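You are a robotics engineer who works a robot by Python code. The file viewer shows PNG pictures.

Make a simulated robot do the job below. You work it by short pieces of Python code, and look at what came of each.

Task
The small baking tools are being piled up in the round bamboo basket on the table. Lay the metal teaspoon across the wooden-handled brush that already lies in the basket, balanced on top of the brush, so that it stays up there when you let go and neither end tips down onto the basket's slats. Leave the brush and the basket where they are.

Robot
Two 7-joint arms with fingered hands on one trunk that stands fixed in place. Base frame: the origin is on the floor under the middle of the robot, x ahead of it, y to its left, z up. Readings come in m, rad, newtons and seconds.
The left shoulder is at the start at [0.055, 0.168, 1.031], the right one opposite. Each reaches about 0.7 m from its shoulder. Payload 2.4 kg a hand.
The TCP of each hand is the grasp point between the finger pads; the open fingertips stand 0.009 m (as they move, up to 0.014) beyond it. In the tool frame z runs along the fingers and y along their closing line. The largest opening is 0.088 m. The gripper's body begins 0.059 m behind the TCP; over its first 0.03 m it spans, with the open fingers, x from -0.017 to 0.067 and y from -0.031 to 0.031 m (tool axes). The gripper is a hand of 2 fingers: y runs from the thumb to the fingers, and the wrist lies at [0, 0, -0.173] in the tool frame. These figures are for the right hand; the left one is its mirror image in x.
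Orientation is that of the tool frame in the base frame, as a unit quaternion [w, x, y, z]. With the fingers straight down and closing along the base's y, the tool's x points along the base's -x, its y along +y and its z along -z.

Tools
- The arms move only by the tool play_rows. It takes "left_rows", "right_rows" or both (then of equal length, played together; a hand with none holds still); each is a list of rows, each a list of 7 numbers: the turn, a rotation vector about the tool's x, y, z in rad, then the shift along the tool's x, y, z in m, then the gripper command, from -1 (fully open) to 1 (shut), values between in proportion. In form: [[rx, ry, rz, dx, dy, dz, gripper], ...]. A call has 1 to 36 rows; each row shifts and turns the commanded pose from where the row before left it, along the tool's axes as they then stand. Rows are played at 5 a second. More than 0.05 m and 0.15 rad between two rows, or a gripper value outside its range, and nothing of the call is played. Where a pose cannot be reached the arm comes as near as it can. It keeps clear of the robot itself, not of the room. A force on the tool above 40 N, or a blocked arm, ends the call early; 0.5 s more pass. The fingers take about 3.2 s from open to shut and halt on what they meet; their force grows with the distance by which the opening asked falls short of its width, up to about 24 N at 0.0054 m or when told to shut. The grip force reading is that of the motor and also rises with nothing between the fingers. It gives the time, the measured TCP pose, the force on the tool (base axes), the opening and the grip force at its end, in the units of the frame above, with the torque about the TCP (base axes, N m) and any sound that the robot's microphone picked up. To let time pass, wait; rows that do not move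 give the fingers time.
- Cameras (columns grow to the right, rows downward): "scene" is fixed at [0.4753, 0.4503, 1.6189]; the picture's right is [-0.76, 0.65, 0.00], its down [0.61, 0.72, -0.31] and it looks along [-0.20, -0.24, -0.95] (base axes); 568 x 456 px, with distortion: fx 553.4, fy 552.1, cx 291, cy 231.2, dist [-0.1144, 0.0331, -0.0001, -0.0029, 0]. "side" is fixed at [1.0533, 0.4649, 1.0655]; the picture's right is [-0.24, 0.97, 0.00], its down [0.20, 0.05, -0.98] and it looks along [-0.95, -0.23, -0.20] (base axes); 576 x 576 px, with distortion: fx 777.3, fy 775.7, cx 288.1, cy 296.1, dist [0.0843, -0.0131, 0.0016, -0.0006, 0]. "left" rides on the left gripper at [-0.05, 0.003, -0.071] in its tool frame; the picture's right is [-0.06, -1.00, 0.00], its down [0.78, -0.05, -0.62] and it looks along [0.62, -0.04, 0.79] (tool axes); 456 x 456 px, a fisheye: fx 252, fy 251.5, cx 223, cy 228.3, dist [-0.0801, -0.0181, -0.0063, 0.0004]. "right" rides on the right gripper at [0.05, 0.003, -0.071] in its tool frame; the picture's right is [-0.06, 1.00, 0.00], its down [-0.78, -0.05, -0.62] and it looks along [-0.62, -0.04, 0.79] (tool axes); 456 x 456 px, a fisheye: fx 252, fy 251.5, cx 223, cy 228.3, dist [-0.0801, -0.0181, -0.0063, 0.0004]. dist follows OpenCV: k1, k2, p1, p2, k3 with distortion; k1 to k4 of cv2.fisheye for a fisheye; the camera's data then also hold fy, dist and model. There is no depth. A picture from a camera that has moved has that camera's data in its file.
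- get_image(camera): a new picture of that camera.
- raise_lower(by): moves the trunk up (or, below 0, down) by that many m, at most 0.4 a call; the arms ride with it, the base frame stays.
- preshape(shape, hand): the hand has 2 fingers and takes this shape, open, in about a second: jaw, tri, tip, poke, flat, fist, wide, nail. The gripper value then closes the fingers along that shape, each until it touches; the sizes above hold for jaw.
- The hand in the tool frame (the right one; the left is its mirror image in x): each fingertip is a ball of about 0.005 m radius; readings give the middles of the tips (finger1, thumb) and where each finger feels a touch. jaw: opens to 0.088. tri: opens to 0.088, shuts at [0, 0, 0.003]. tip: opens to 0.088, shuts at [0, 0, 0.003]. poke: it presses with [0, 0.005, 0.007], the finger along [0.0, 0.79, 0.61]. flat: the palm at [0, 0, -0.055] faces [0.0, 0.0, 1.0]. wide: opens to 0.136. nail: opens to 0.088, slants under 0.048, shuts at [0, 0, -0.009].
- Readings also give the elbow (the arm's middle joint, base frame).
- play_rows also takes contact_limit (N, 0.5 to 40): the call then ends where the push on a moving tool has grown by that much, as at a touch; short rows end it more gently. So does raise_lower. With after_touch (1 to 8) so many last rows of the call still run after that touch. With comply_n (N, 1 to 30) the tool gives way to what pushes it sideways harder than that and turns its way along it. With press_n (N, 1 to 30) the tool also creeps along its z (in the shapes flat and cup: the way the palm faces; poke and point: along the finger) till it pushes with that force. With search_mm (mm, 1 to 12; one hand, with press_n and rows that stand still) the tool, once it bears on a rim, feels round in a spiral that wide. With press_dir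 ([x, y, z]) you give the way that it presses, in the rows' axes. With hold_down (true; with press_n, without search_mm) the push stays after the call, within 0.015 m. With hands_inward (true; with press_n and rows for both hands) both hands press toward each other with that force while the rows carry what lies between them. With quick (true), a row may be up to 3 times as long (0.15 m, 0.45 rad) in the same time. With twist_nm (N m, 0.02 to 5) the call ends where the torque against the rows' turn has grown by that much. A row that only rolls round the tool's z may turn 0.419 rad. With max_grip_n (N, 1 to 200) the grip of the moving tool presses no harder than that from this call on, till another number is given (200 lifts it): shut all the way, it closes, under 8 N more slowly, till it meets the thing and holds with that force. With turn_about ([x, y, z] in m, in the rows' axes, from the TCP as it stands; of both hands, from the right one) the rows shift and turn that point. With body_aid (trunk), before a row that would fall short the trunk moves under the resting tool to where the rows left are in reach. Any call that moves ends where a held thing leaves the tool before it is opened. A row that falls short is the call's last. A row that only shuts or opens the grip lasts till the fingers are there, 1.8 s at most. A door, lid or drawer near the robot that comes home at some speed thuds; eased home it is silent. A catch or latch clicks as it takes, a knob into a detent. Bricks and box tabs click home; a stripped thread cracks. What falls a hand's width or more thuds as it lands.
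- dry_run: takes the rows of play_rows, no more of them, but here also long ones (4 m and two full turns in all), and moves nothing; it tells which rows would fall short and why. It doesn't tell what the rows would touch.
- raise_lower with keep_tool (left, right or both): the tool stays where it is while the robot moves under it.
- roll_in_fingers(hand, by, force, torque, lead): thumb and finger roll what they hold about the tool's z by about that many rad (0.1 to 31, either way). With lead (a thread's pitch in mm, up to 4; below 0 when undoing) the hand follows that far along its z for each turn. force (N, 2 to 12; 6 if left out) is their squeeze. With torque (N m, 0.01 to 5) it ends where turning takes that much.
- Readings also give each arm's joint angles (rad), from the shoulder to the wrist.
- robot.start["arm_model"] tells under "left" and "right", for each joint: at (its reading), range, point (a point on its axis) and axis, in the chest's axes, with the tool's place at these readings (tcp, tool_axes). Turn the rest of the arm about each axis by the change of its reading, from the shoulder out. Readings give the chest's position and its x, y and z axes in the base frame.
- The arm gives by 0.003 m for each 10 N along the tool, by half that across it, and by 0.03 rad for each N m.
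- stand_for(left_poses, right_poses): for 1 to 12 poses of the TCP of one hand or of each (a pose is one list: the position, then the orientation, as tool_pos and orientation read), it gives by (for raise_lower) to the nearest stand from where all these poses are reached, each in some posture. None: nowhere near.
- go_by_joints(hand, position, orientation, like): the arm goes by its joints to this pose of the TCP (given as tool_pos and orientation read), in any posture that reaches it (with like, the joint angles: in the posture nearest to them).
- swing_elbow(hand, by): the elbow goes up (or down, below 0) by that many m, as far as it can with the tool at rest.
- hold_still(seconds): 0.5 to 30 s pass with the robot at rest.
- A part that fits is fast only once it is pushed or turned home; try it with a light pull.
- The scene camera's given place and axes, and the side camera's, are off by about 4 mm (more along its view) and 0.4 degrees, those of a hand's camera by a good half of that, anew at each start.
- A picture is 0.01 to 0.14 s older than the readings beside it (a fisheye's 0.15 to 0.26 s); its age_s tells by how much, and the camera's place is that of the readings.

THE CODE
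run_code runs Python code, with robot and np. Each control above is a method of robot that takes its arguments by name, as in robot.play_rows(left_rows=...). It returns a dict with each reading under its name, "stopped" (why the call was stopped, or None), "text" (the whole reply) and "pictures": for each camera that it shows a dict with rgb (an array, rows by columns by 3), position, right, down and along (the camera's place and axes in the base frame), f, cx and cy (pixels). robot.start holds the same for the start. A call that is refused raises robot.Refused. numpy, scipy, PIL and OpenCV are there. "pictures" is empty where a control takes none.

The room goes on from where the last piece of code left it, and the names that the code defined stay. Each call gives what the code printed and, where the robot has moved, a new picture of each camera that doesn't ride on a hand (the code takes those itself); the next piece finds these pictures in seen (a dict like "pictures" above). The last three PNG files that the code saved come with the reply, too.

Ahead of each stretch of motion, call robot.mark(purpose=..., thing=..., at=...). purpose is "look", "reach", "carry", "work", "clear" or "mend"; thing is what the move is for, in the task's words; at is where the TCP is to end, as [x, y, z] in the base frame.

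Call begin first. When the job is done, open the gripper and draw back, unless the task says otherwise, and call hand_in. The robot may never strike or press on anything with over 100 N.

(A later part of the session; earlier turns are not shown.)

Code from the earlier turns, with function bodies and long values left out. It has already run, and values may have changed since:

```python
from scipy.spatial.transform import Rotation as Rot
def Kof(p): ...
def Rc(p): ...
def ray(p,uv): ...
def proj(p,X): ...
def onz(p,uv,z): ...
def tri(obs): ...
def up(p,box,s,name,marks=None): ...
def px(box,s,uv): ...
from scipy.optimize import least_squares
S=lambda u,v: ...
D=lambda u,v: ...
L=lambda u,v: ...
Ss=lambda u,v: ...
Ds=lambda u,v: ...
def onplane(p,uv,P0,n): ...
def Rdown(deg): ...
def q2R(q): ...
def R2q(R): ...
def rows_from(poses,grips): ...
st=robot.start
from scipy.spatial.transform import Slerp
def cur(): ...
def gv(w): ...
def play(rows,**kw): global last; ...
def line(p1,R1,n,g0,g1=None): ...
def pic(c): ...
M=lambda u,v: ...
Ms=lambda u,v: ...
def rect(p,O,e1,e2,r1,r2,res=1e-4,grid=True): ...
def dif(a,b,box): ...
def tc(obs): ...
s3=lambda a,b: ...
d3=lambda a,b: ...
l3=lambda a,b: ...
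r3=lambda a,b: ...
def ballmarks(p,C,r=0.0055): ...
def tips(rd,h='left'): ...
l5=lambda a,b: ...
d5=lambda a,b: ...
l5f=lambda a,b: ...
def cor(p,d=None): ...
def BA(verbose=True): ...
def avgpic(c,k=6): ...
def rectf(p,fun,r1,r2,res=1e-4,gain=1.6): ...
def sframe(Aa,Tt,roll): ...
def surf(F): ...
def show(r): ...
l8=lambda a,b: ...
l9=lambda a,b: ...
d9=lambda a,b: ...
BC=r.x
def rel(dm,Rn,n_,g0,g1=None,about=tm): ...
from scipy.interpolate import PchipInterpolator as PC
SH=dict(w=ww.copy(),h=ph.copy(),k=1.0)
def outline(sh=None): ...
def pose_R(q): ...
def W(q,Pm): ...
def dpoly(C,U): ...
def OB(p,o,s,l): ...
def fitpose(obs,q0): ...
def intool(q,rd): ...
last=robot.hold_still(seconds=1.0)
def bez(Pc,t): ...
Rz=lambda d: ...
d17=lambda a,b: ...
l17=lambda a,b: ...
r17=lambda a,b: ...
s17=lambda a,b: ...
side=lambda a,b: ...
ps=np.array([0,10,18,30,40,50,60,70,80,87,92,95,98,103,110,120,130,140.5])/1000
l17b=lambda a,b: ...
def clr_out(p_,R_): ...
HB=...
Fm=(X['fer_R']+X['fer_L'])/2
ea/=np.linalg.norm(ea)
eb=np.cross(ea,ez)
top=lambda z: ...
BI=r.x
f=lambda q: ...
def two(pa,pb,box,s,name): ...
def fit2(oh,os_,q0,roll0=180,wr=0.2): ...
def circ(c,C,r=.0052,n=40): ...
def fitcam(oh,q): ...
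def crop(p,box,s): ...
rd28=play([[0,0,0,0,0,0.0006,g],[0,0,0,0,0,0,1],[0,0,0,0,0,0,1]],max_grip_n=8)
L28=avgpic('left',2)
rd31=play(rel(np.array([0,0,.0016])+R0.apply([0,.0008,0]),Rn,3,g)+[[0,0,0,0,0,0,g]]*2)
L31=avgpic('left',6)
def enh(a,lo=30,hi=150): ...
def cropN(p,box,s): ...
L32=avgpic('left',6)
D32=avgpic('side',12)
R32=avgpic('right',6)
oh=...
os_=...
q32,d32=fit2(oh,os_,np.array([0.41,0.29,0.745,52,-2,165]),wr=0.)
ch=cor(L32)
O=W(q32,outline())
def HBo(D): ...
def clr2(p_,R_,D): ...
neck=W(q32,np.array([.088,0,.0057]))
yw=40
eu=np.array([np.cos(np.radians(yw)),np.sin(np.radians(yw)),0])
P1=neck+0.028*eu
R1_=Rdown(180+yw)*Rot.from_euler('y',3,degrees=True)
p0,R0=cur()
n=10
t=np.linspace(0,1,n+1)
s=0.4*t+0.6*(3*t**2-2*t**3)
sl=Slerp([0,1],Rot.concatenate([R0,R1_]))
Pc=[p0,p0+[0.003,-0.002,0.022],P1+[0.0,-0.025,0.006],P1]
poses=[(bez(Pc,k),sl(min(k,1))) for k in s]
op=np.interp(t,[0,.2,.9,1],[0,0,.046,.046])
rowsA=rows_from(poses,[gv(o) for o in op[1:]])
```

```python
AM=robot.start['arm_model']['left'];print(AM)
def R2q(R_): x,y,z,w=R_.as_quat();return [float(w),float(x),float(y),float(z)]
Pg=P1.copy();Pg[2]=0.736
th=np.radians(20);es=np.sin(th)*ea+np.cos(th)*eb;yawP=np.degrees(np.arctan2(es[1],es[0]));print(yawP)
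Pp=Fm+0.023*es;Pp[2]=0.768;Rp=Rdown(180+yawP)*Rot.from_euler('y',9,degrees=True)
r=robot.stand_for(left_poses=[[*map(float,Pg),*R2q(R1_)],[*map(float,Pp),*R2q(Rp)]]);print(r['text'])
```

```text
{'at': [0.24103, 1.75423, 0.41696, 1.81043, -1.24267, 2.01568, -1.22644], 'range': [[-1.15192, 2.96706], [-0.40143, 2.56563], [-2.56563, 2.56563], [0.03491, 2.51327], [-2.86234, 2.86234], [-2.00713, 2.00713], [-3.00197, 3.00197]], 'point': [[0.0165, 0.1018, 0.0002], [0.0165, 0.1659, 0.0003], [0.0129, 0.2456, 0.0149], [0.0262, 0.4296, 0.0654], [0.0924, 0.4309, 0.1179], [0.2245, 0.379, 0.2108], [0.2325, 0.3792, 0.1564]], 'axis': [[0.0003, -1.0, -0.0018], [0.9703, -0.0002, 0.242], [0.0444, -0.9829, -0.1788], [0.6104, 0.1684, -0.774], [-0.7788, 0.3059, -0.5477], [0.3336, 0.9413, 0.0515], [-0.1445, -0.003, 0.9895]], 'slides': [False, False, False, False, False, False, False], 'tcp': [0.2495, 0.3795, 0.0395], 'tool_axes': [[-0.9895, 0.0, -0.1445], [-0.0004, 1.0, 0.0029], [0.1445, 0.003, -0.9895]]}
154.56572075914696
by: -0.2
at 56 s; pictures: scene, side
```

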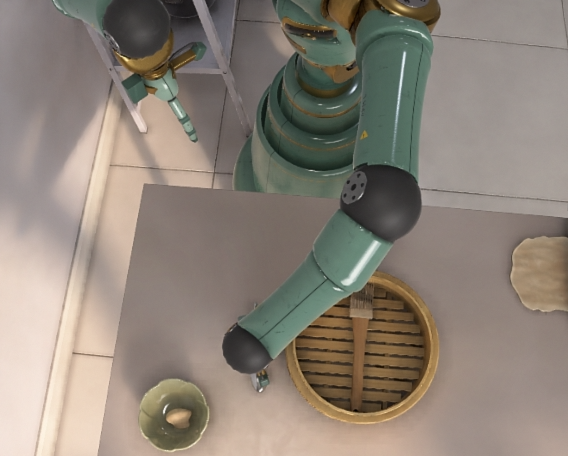

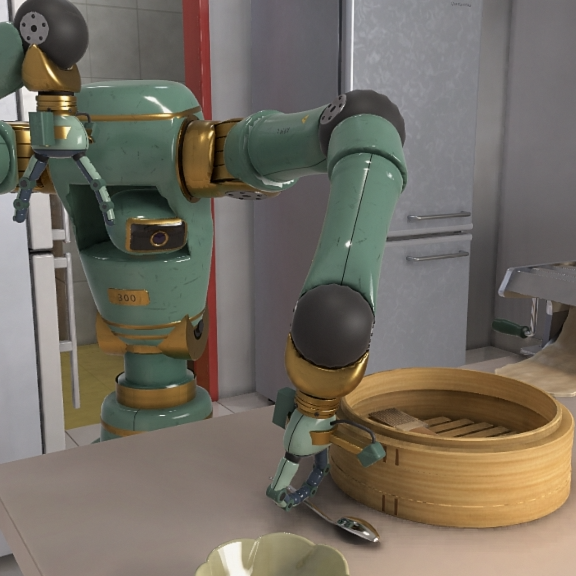

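```python
at=np.array(AM['at']);rg=np.array(AM['range']);Pt=np.array(AM['point']);Ax=np.array(AM['axis']);Ax/=np.linalg.norm(Ax,axis=1)[:,None]
def FK(q,ch_p=None,ch_R=None):
    ch_p=np.array(last['chest position']) if ch_p is None else ch_p;ch_R=np.array(last['chest axes']).T if ch_R is None else ch_R
    R=np.eye(3);t=np.zeros(3);pts=[]
    for i in range(7):
        pts.append(ch_p+ch_R@(R@Pt[i]+t))
        Ri=Rot.from_rotvec(Ax[i]*(q[i]-at[i])).as_matrix();t=R@(Pt[i]-Ri@Pt[i])+t;R=R@Ri
    return ch_p+ch_R@(R@np.array(AM['tcp'])+t),Rot.from_matrix(ch_R@R@np.array(AM['tool_axes']).T),np.array(pts)
qn=np.array(last['left_joint angles']);f=FK(qn);print(f[0],last['left_tool_pos'],f[2][3],last['left_elbow']);off=np.array(last['left_tool_pos'])-f[0]
print(st['chest position'],st['chest axes'],last['chest position'],last['chest axes'])
def IK(p,R,q0,ch_p=None,mg=0.0):
    def r(q):
        a,b,_=FK(q,ch_p);return np.r_[(a+off-p)*100,(b*R.inv()).as_rotvec()*15,(q-q0)*0.003]
    s=least_squares(r,np.clip(q0,rg[:,0]+mg+1e-4,rg[:,1]-mg-1e-4),bounds=(rg[:,0]+mg,rg[:,1]-mg));return s.x,np.linalg.norm(s.fun[:3])/100,np.linalg.norm(s.fun[3:6])/15
for dz in (0,-.02,-.04,-.06,-.08):
    cp=np.array(last['chest position'])+[0,0,dz]
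    for nm,p_,R_ in (('grip',Pg,R1_),('place',Pp,Rp)):
        q,e1,e2=IK(p_,R_,qn,cp);print(dz,nm,q.round(2),round(e1,4),round(e2,3),FK(q,cp)[2][3])
q2=np.array([1.6,.7,-2.2,1.1,-.6,1,-.5])
for nm,p_,R_ in (('grip',Pg,R1_),('place',Pp,Rp)):
    q,e1,e2=IK(p_,R_,q2);print('alt',nm,q.round(2),round(e1,4),round(e2,3),FK(q)[2][3])
```

```text
[0.445  0.3206 0.7468] [0.448, 0.3227, 0.7441] [0.2579 0.3461 1.0647] [0.258, 0.3486, 1.0652]
[0.0389, 0.0015, 1.0322] [[0.9899, -0.0003, -0.1421], [0.0, 1.0, -0.0019], [0.1421, 0.0018, 0.9899]] [0.0397, 0.0015, 1.033] [[0.9897, -0.0002, -0.1434], [0.0, 1.0, -0.0015], [0.1434, 0.0015, 0.9897]]
0 grip [-1.15  2.57  0.12  1.03 -0.35  0.82 -1.16] 0.0075 0.046 [0.2834 0.3117 1.0674]
0 place [-0.42  2.35 -0.66  1.92  0.02  0.27  0.14] 0.0 0.0 [0.1692 0.3715 1.17  ]
-0.02 grip [-1.15  2.57  0.15  0.95 -0.36  0.94 -1.16] 0.0014 0.009 [0.2838 0.3111 1.0476]
-0.02 place [-0.36  2.4  -0.7   1.95  0.03  0.31  0.13] 0.0 0.0 [0.1641 0.3629 1.1655]
-0.04 grip [-1.15  2.44  0.45  0.96 -0.72  1.06 -1.01] 0.0 0.0 [0.2681 0.3337 1.0256]
-0.04 place [-0.3   2.45 -0.73  1.96  0.04  0.36  0.14] 0.0 0.0 [0.1585 0.3537 1.16  ]
-0.06 grip [-1.1   2.41  0.49  0.99 -0.78  1.11 -0.98] 0.0 0.0 [0.2621 0.339  1.0153]
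-0.06 place [-0.25  2.5  -0.76  1.98  0.04  0.41  0.14] 0.0 0.0 [0.1525 0.3439 1.1535]
-0.08 grip [-1.04  2.4   0.48  1.01 -0.78  1.15 -0.97] 0.0 0.0 [0.2581 0.3404 1.0067]
-0.08 place [-0.2   2.55 -0.79  1.98  0.05  0.47  0.15] 0.0 0.0 [0.146  0.334  1.1457]
alt grip [ 1.77  0.76 -2.38  0.87 -0.95  1.09 -0.96] 0.0 0.0 [0.2658 0.3401 1.0235]
alt place [ 1.64  1.81 -1.85  1.92 -1.62  1.09  1.23] 0.0 0.0 [0.0168 0.4363 1.0261]
at 56 s; pictures: none, as the robot has not moved
```

```python
P1h=P1.copy();P1h[2]=0.815
p0,R0=cur();n=9;t=np.linspace(0,1,n+1);s=0.4*t+0.6*(3*t**2-2*t**3);sl=Slerp([0,1],Rot.concatenate([R0,R1_]))
Pc=[p0,p0+[0.002,-0.001,0.04],P1h+[-0.004,-0.025,0.0],P1h]
poses=[(bez(Pc,k),sl(min(k,1))) for k in s]
op=np.interp(t,[0,.12,.9,1],[0,0,.046,.046])
print([clr2(p_,R_,o+.011) for (p_,R_),o in zip(poses,op)])
rowsA=rows_from(poses,[gv(o) for o in op[1:]]);dr=robot.dry_run(left_rows=rowsA)['text'];print(dr)
if dr.startswith('every row'):
    robot.mark(purpose='mend',thing='metal teaspoon',at=[float(v) for v in Pg])
    g=gv(.046);rd33=play(rowsA+[[0,0,0,0,0,0,g]])
    L33=avgpic('left',4);D33=avgpic('side',10);S33=avgpic('scene',6)
    up(L33,(0,0,456,456),3,'a.png');up(D33,(235,440,405,550),10,'c.png');
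```

```text
[np.float64(0.0123), np.float64(0.0126), np.float64(0.0115), np.float64(0.0103), np.float64(0.014), np.float64(0.0222), np.float64(0.0266), np.float64(0.0287), np.float64(0.0295), np.float64(0.0292)]
every row is in reach
left fingertips at the last pose, as now bent (base frame): [[0.482, 0.377, 0.824], [0.487, 0.372, 0.824]]
time_s: 56.4
left_tool_pos: [0.4481, 0.3217, 0.7496]
left_orientation: [-0.089, -0.532, 0.84, -0.057]
left_contact_force: [-0.4, 0.6, 0.1]
left_torque: [0.0, 0.02, -0.02]
left_gripper_width: 0.0
left_grip_force: 2.9
left_fingertips: [[0.0003, 0.0034, -0.0092], [-0.0002, -0.0048, -0.0092]]
left_joint angles: [-1.122, 2.375, 0.454, 1.215, -0.668, 0.965, -0.517]
left joints allow a turn about the tool's z of: [2.443, -3.665]
stopped in row 1 (left hand): the held thing left the tool; the commanded pose is now the measured one
at 57 s; pictures: scene, side, a.png, c.png
```

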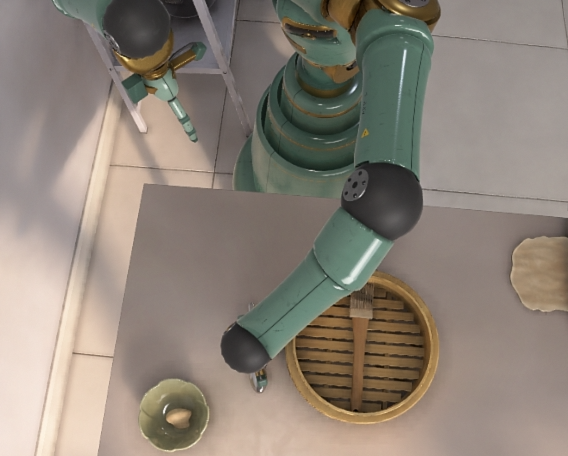

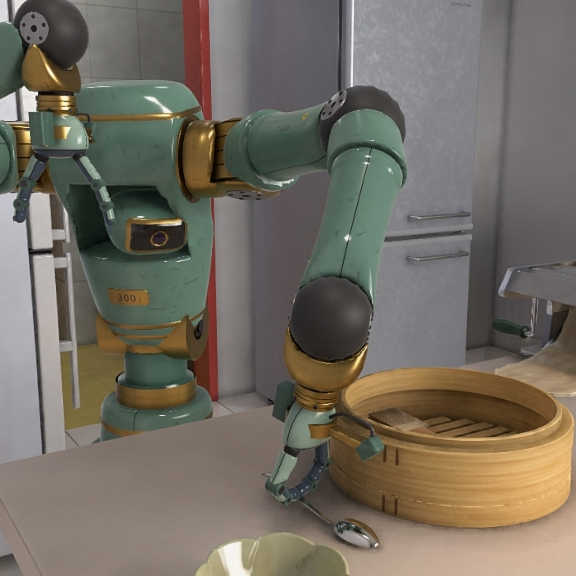

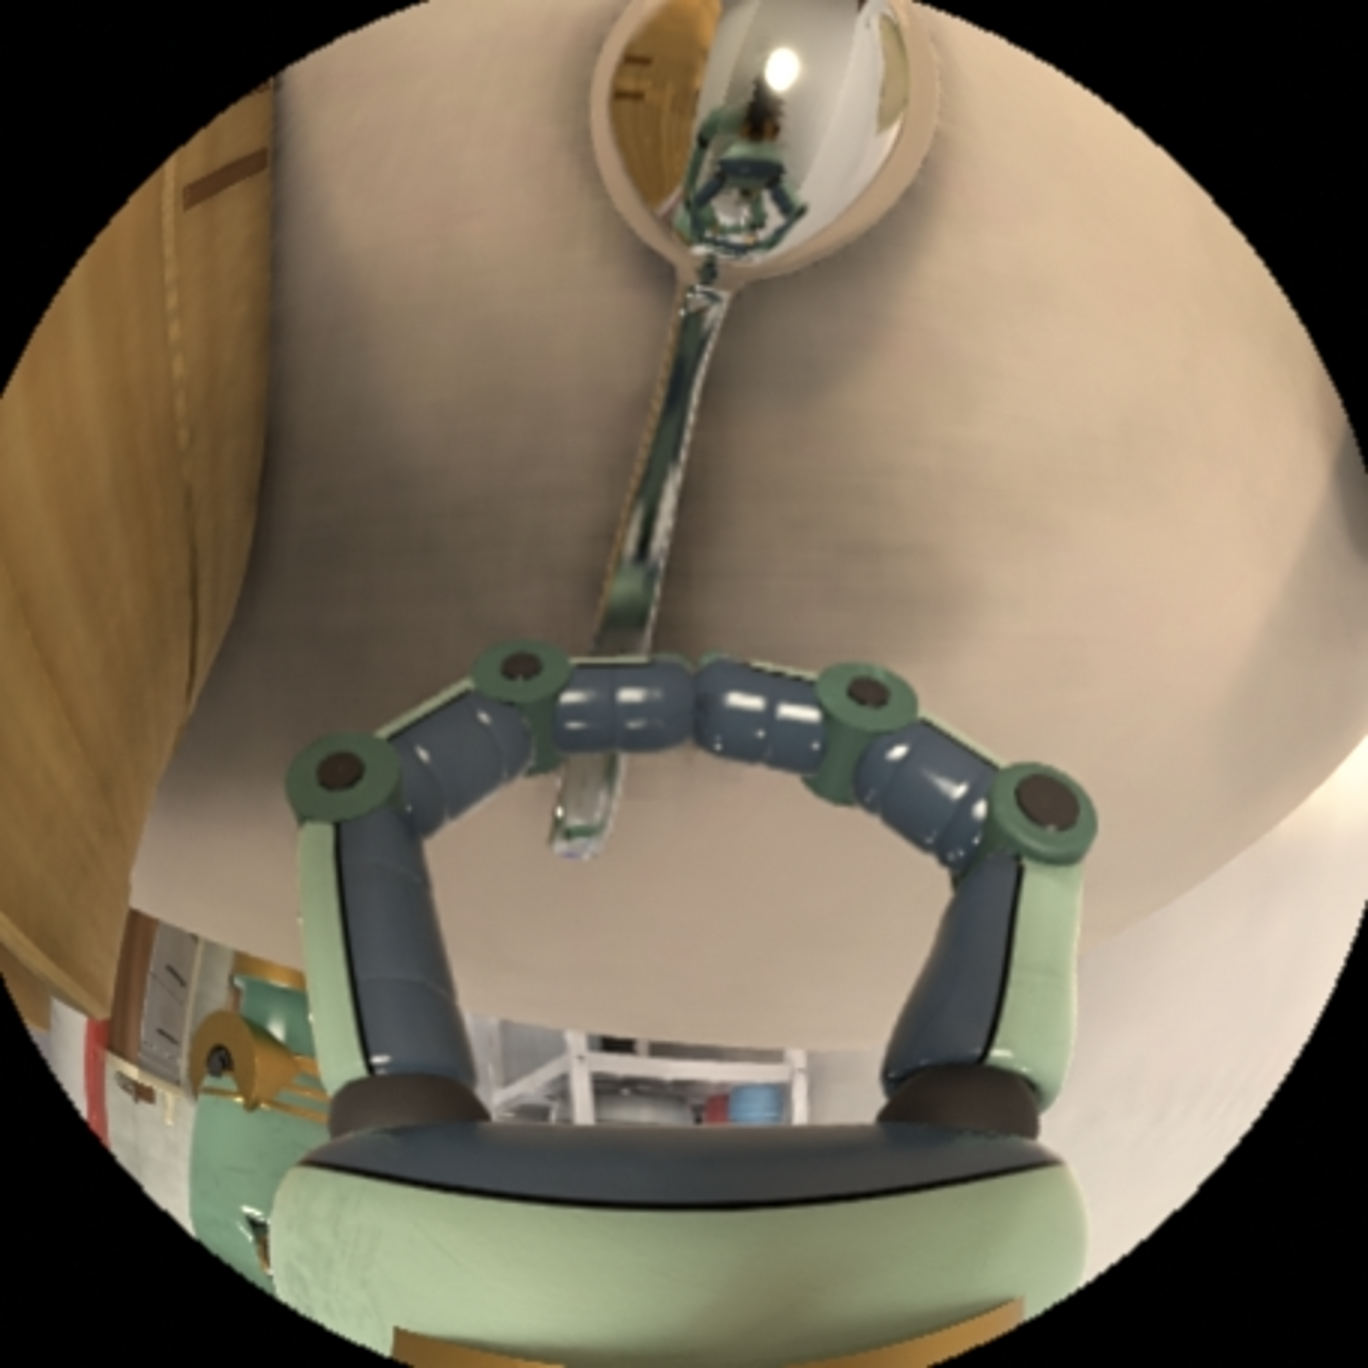

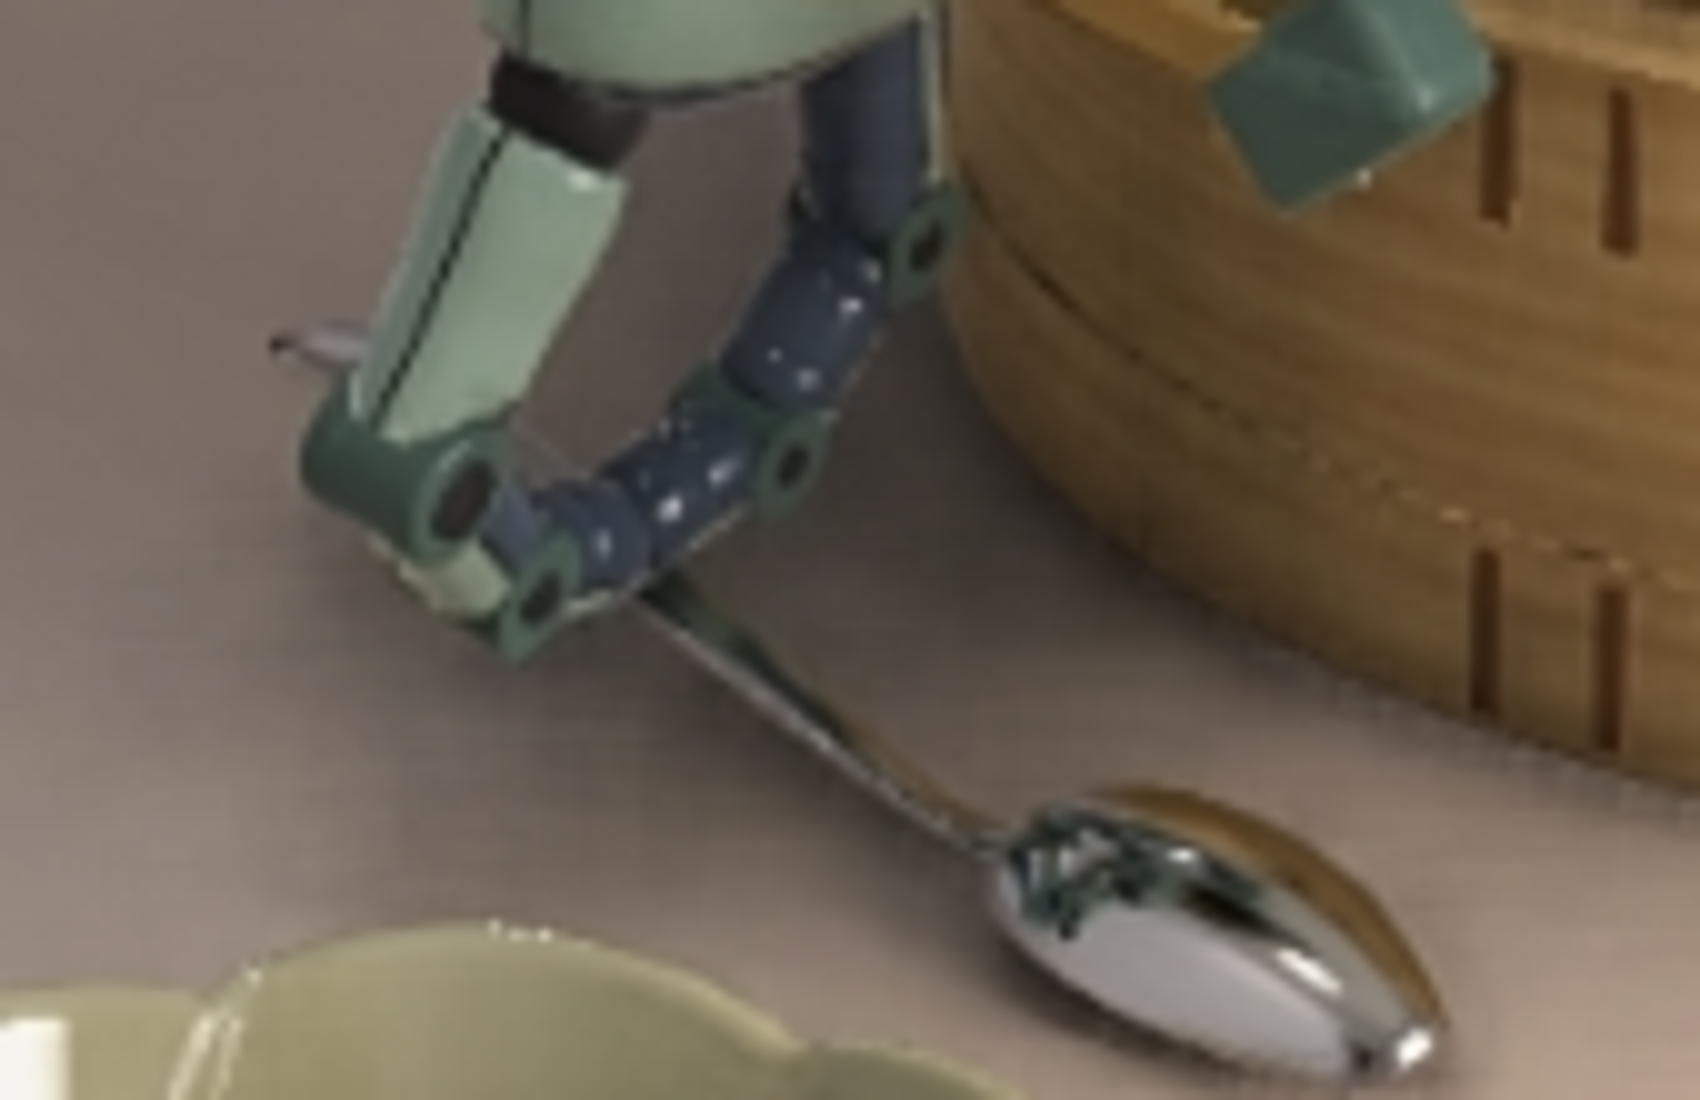

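```python
oh=OB(L33,(0,0),3,[(548,840),(556,790),(595,630),(622,520),(655,400),(677,275),(645,245),(606,180),(591,100),(608,25),(604,848),(618,790),(656,630),(675,520),(698,400),(735,291),(800,270),(870,220),(925,140),(940,60),(577,860)])
os_=OB(D33,(235,440),10,[(270,342),(330,320),(320,365),(720,600),(830,700),(930,790),(680,645),(800,735),(930,832),(995,900),(1050,965),(1150,1025),(1280,1072),(1400,1078),(1445,1045)])
q33,d33=fit2(oh,os_,np.array([0.41,0.29,0.755,54,-6,180]))
up(D33,(235,440,405,555),10,'b.png',proj(cor(D33),W(q33,outline())))
neck=W(q33,np.array([.088,0,.0057]));bowl=W(q33,np.array([.116,0,.0006]));print(neck,bowl,np.linalg.norm(bowl[:2]-BI[:2]))
yw=44;eu=np.array([np.cos(np.radians(yw)),np.sin(np.radians(yw)),0])
P1=neck+0.028*eu;P1[2]=0.757;Pg=P1.copy();Pg[2]=0.738;P1h=P1.copy();P1h[2]=0.815
R1_=Rdown(180+yw)*Rot.from_euler('y',3,degrees=True);print(Pg,clr2(Pg,R1_,.052))
p0,R0=cur();n=8;t=np.linspace(0,1,n+1);s=0.4*t+0.6*(3*t**2-2*t**3);sl=Slerp([0,1],Rot.concatenate([R0,R1_]))
Pc=[p0,p0+[0.002,-0.001,0.035],P1h+[-0.004,-0.025,0.0],P1h]
poses=[(bez(Pc,k),sl(min(k,1))) for k in s]
op=np.interp(t,[0,.9,1],[0,.042,.042])
rowsA=rows_from(poses,[gv(o) for o in op[1:]]);dr=robot.dry_run(left_rows=rowsA)['text'];print(dr)
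if dr.startswith('every row'):
    robot.mark(purpose='mend',thing='metal teaspoon',at=[float(v) for v in Pg])
    g=gv(.042);rd34=play(rowsA)
    last=robot.raise_lower(by=-0.03);print(last['text']);rd35=last
    L35=avgpic('left',4);up(L35,(0,0,456,456),3,'a.png')
```

```text
[  0.4132   0.2835   0.7558  55.6683  -5.9931 179.0924  -0.0002   0.0015   0.    ] 1.64
[0.4623 0.3553 0.741 ] [0.4782 0.3788 0.7431] 0.1593766965572931
[0.4824 0.3747 0.738 ] 0.0041
every row is in reach
left fingertips at the last pose, as now bent (base frame): [[0.481, 0.377, 0.824], [0.486, 0.372, 0.824]]
time_s: 58.6
left_tool_pos: [0.4844, 0.3739, 0.815]
left_orientation: [-0.025, -0.373, 0.928, -0.011]
left_contact_force: [-0.6, 0.3, 0.4]
left_torque: [0.01, 0.03, 0.02]
left_gripper_width: 0.0404
left_grip_force: 0.0
left_fingertips: [[0.0, 0.0263, -0.009], [0.0001, -0.027, -0.0091]]
left_joint angles: [-1.051, 2.407, 0.478, 0.998, -0.773, 1.143, -0.906]
left joints allow a turn about the tool's z of: [2.094, -4.014]
time_s: 59.6
left_tool_pos: [0.4823, 0.375, 0.7855]
left_orientation: [-0.024, -0.375, 0.927, -0.011]
left_contact_force: [0.4, 0.4, 0.4]
left_torque: [-0.01, 0.01, 0.01]
left_gripper_width: 0.0408
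left_grip_force: 0.1
left_shape: nail
left_fingertips: [[0.0, 0.0263, -0.009], [0.0001, -0.027, -0.0091]]
left_joint angles: [-0.958, 2.426, 0.347, 1.065, -0.686, 1.089, -0.929]
left_elbow: [0.2587, 0.3383, 1.0669]
right_tool_pos: [0.3523, 0.0633, 0.9547]
right_orientation: [-0.002, -0.001, 1.0, -0.001]
right_contact_force: [-0.2, -0.3, 0.2]
right_torque: [0.01, -0.04, -0.04]
right_gripper_width: 0.0881
right_grip_force: 0.1
right_shape: jaw
right_fingertips: [[-0.0004, 0.0483, 0.0043], [-0.0002, -0.0503, 0.0034]]
right_joint angles: [1.766, 0.075, -1.122, 1.67, 1.651, -2.018, 0.047]
right_elbow: [0.3338, -0.1644, 1.0191]
trunk travel left (down, up): [-0.231, 0.618]
chest position: [0.0449, 0.0006, 1.0013]
chest axes: [[0.9862, -0.0003, -0.1656], [0.0, 1.0, -0.0015], [0.1656, 0.0015, 0.9862]]
at 60 s; pictures: scene, side, b.png, a.png
```

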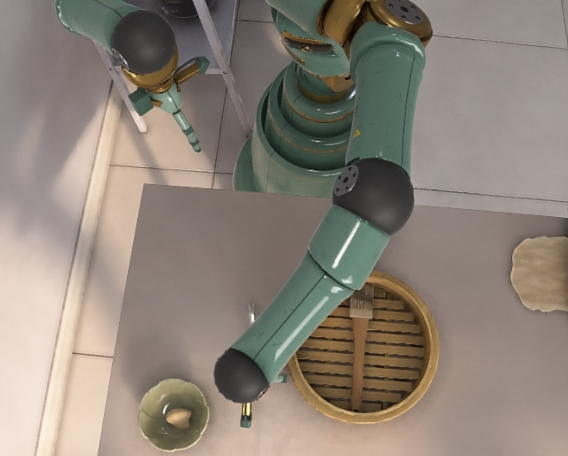

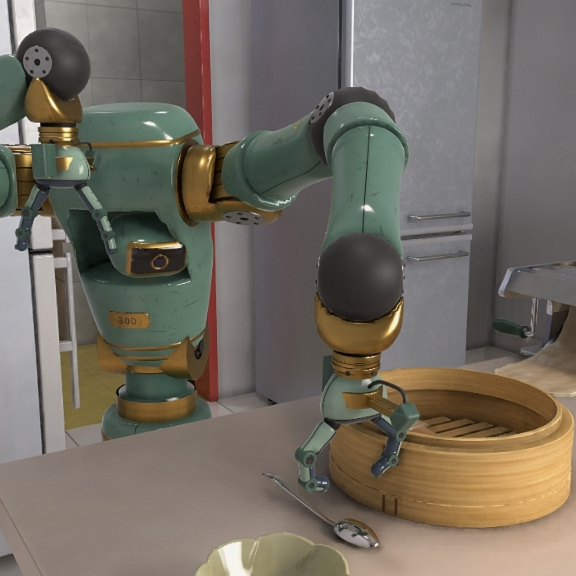

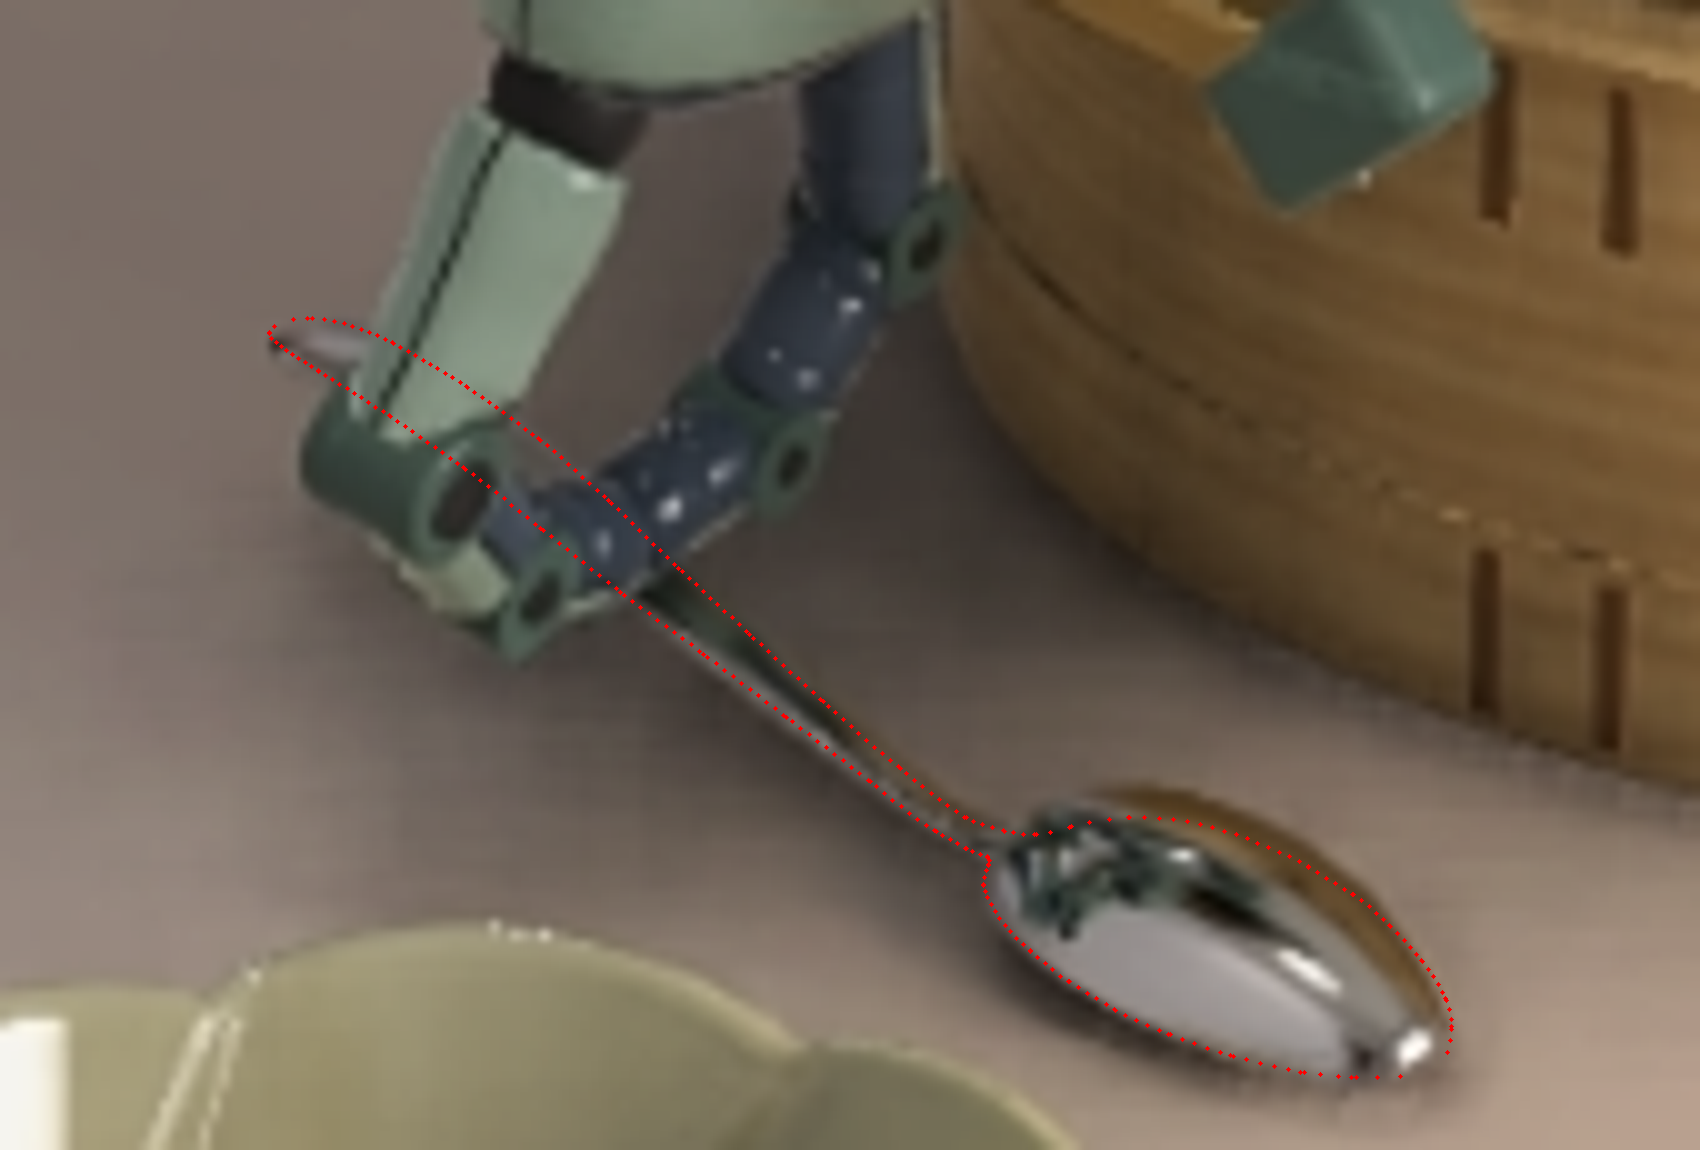

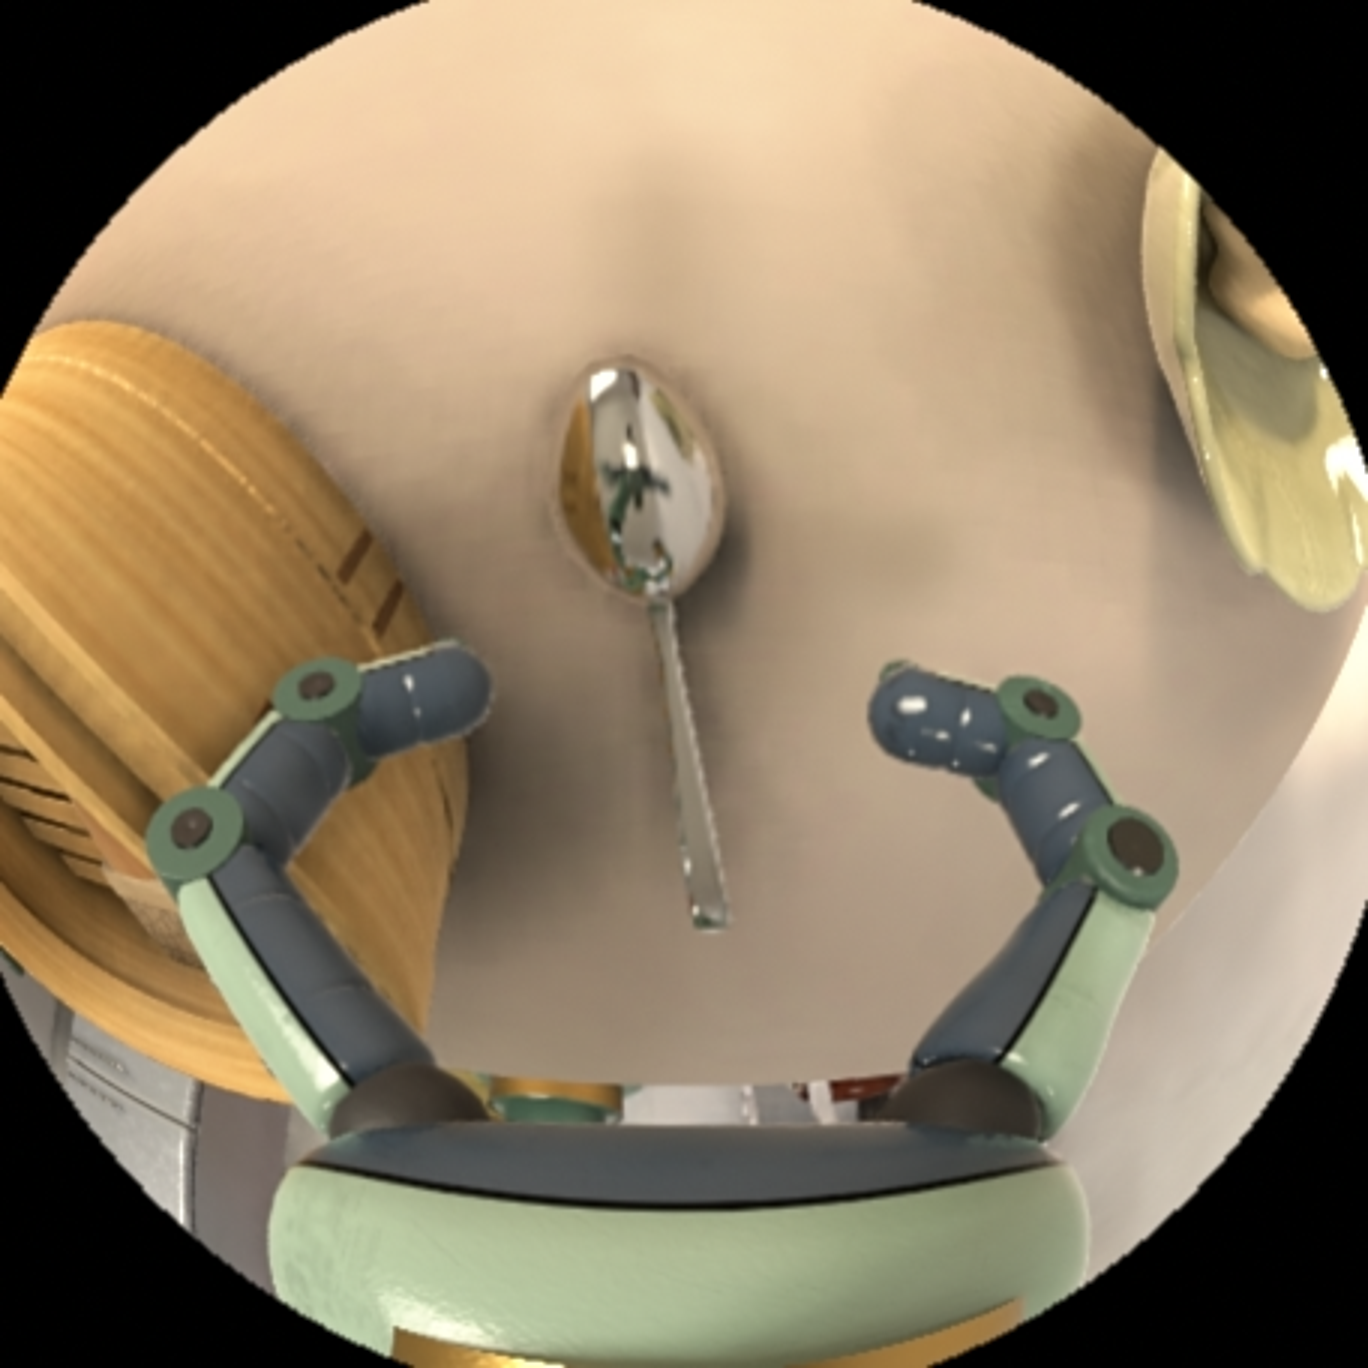

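```python
def ontool(p,rd,uv,x):
    R_=q2R(rd['left_orientation']);c=cor(p);d=R_.inv().apply(ray(c,uv));o=R_.inv().apply(c['position']-p['position'])+[-0.05,0.003,-0.071]
    return o+d*(x-o[0])/d[0]
for nm,(P_,rd,o,s_,l) in {'open41':(L35,rd35,(0,0),3,[(192,828),(317,685),(447,693),(914,715),(1040,702),(1137,848)]),'open13':(L31,rd31,(60,0),4,[(125,1050),(340,891),(523,928),(825,943),(1007,929),(1216,1094)]),'shut':(L28,rd28,(60,0),4,[(187,1032),(423,888),(611,940),(760,940),(945,925),(1177,1076)])}.items():
    print(nm);print(np.array([ontool(P_,rd,px(o,s_,u),x) for u,x in zip(l,[-.006,-.005,.0015,.0015,-.005,-.007])])*1000)
D35=avgpic('side',10);S35=avgpic('scene',8)
a_=np.radians(np.arange(0,360,2));ring=lambda C,r,z:np.c_[C[0]+r*np.cos(a_),C[1]+r*np.sin(a_),z+0*a_]
m=(np.degrees(a_)>280)|(np.degrees(a_)<40)
up(L35,(0,0,456,456),3,'a.png',np.vstack([proj(cor(L35),W(q33,outline())),proj(cor(L35),ring(BI,.113,.740)[m]),proj(cor(L35),ring(BI,.113,.806)[m])]));up(D35,(250,370,440,555),7,'b.png');up(S35,(215,290,335,440),9,'c.png');
```

```text
open41
[[ -6.      41.3719 -38.0121]
 [ -5.      36.3113 -16.6949]
 [  1.5     24.7105  -8.9549]
 [  1.5    -27.1072  -9.0189]
 [ -5.     -39.6679 -13.8447]
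 [ -7.     -41.0412 -36.968 ]]
open13
[[ -6.      34.6129 -32.0592]
 [ -5.      24.0785 -13.1099]
 [  1.5     10.7493  -8.446 ]
 [  1.5    -13.7217  -8.5895]
 [ -5.     -26.528  -13.9003]
 [ -7.     -36.9964 -33.3348]]
shut
[[ -6.      30.5949 -29.569 ]
 [ -5.      17.7434 -11.8153]
 [  1.5      3.55    -8.9051]
 [  1.5     -8.4892  -8.0214]
 [ -5.     -21.5686 -13.2363]
 [ -7.     -34.5139 -31.1412]]
at 60 s; pictures: a.png, b.png, c.png
```

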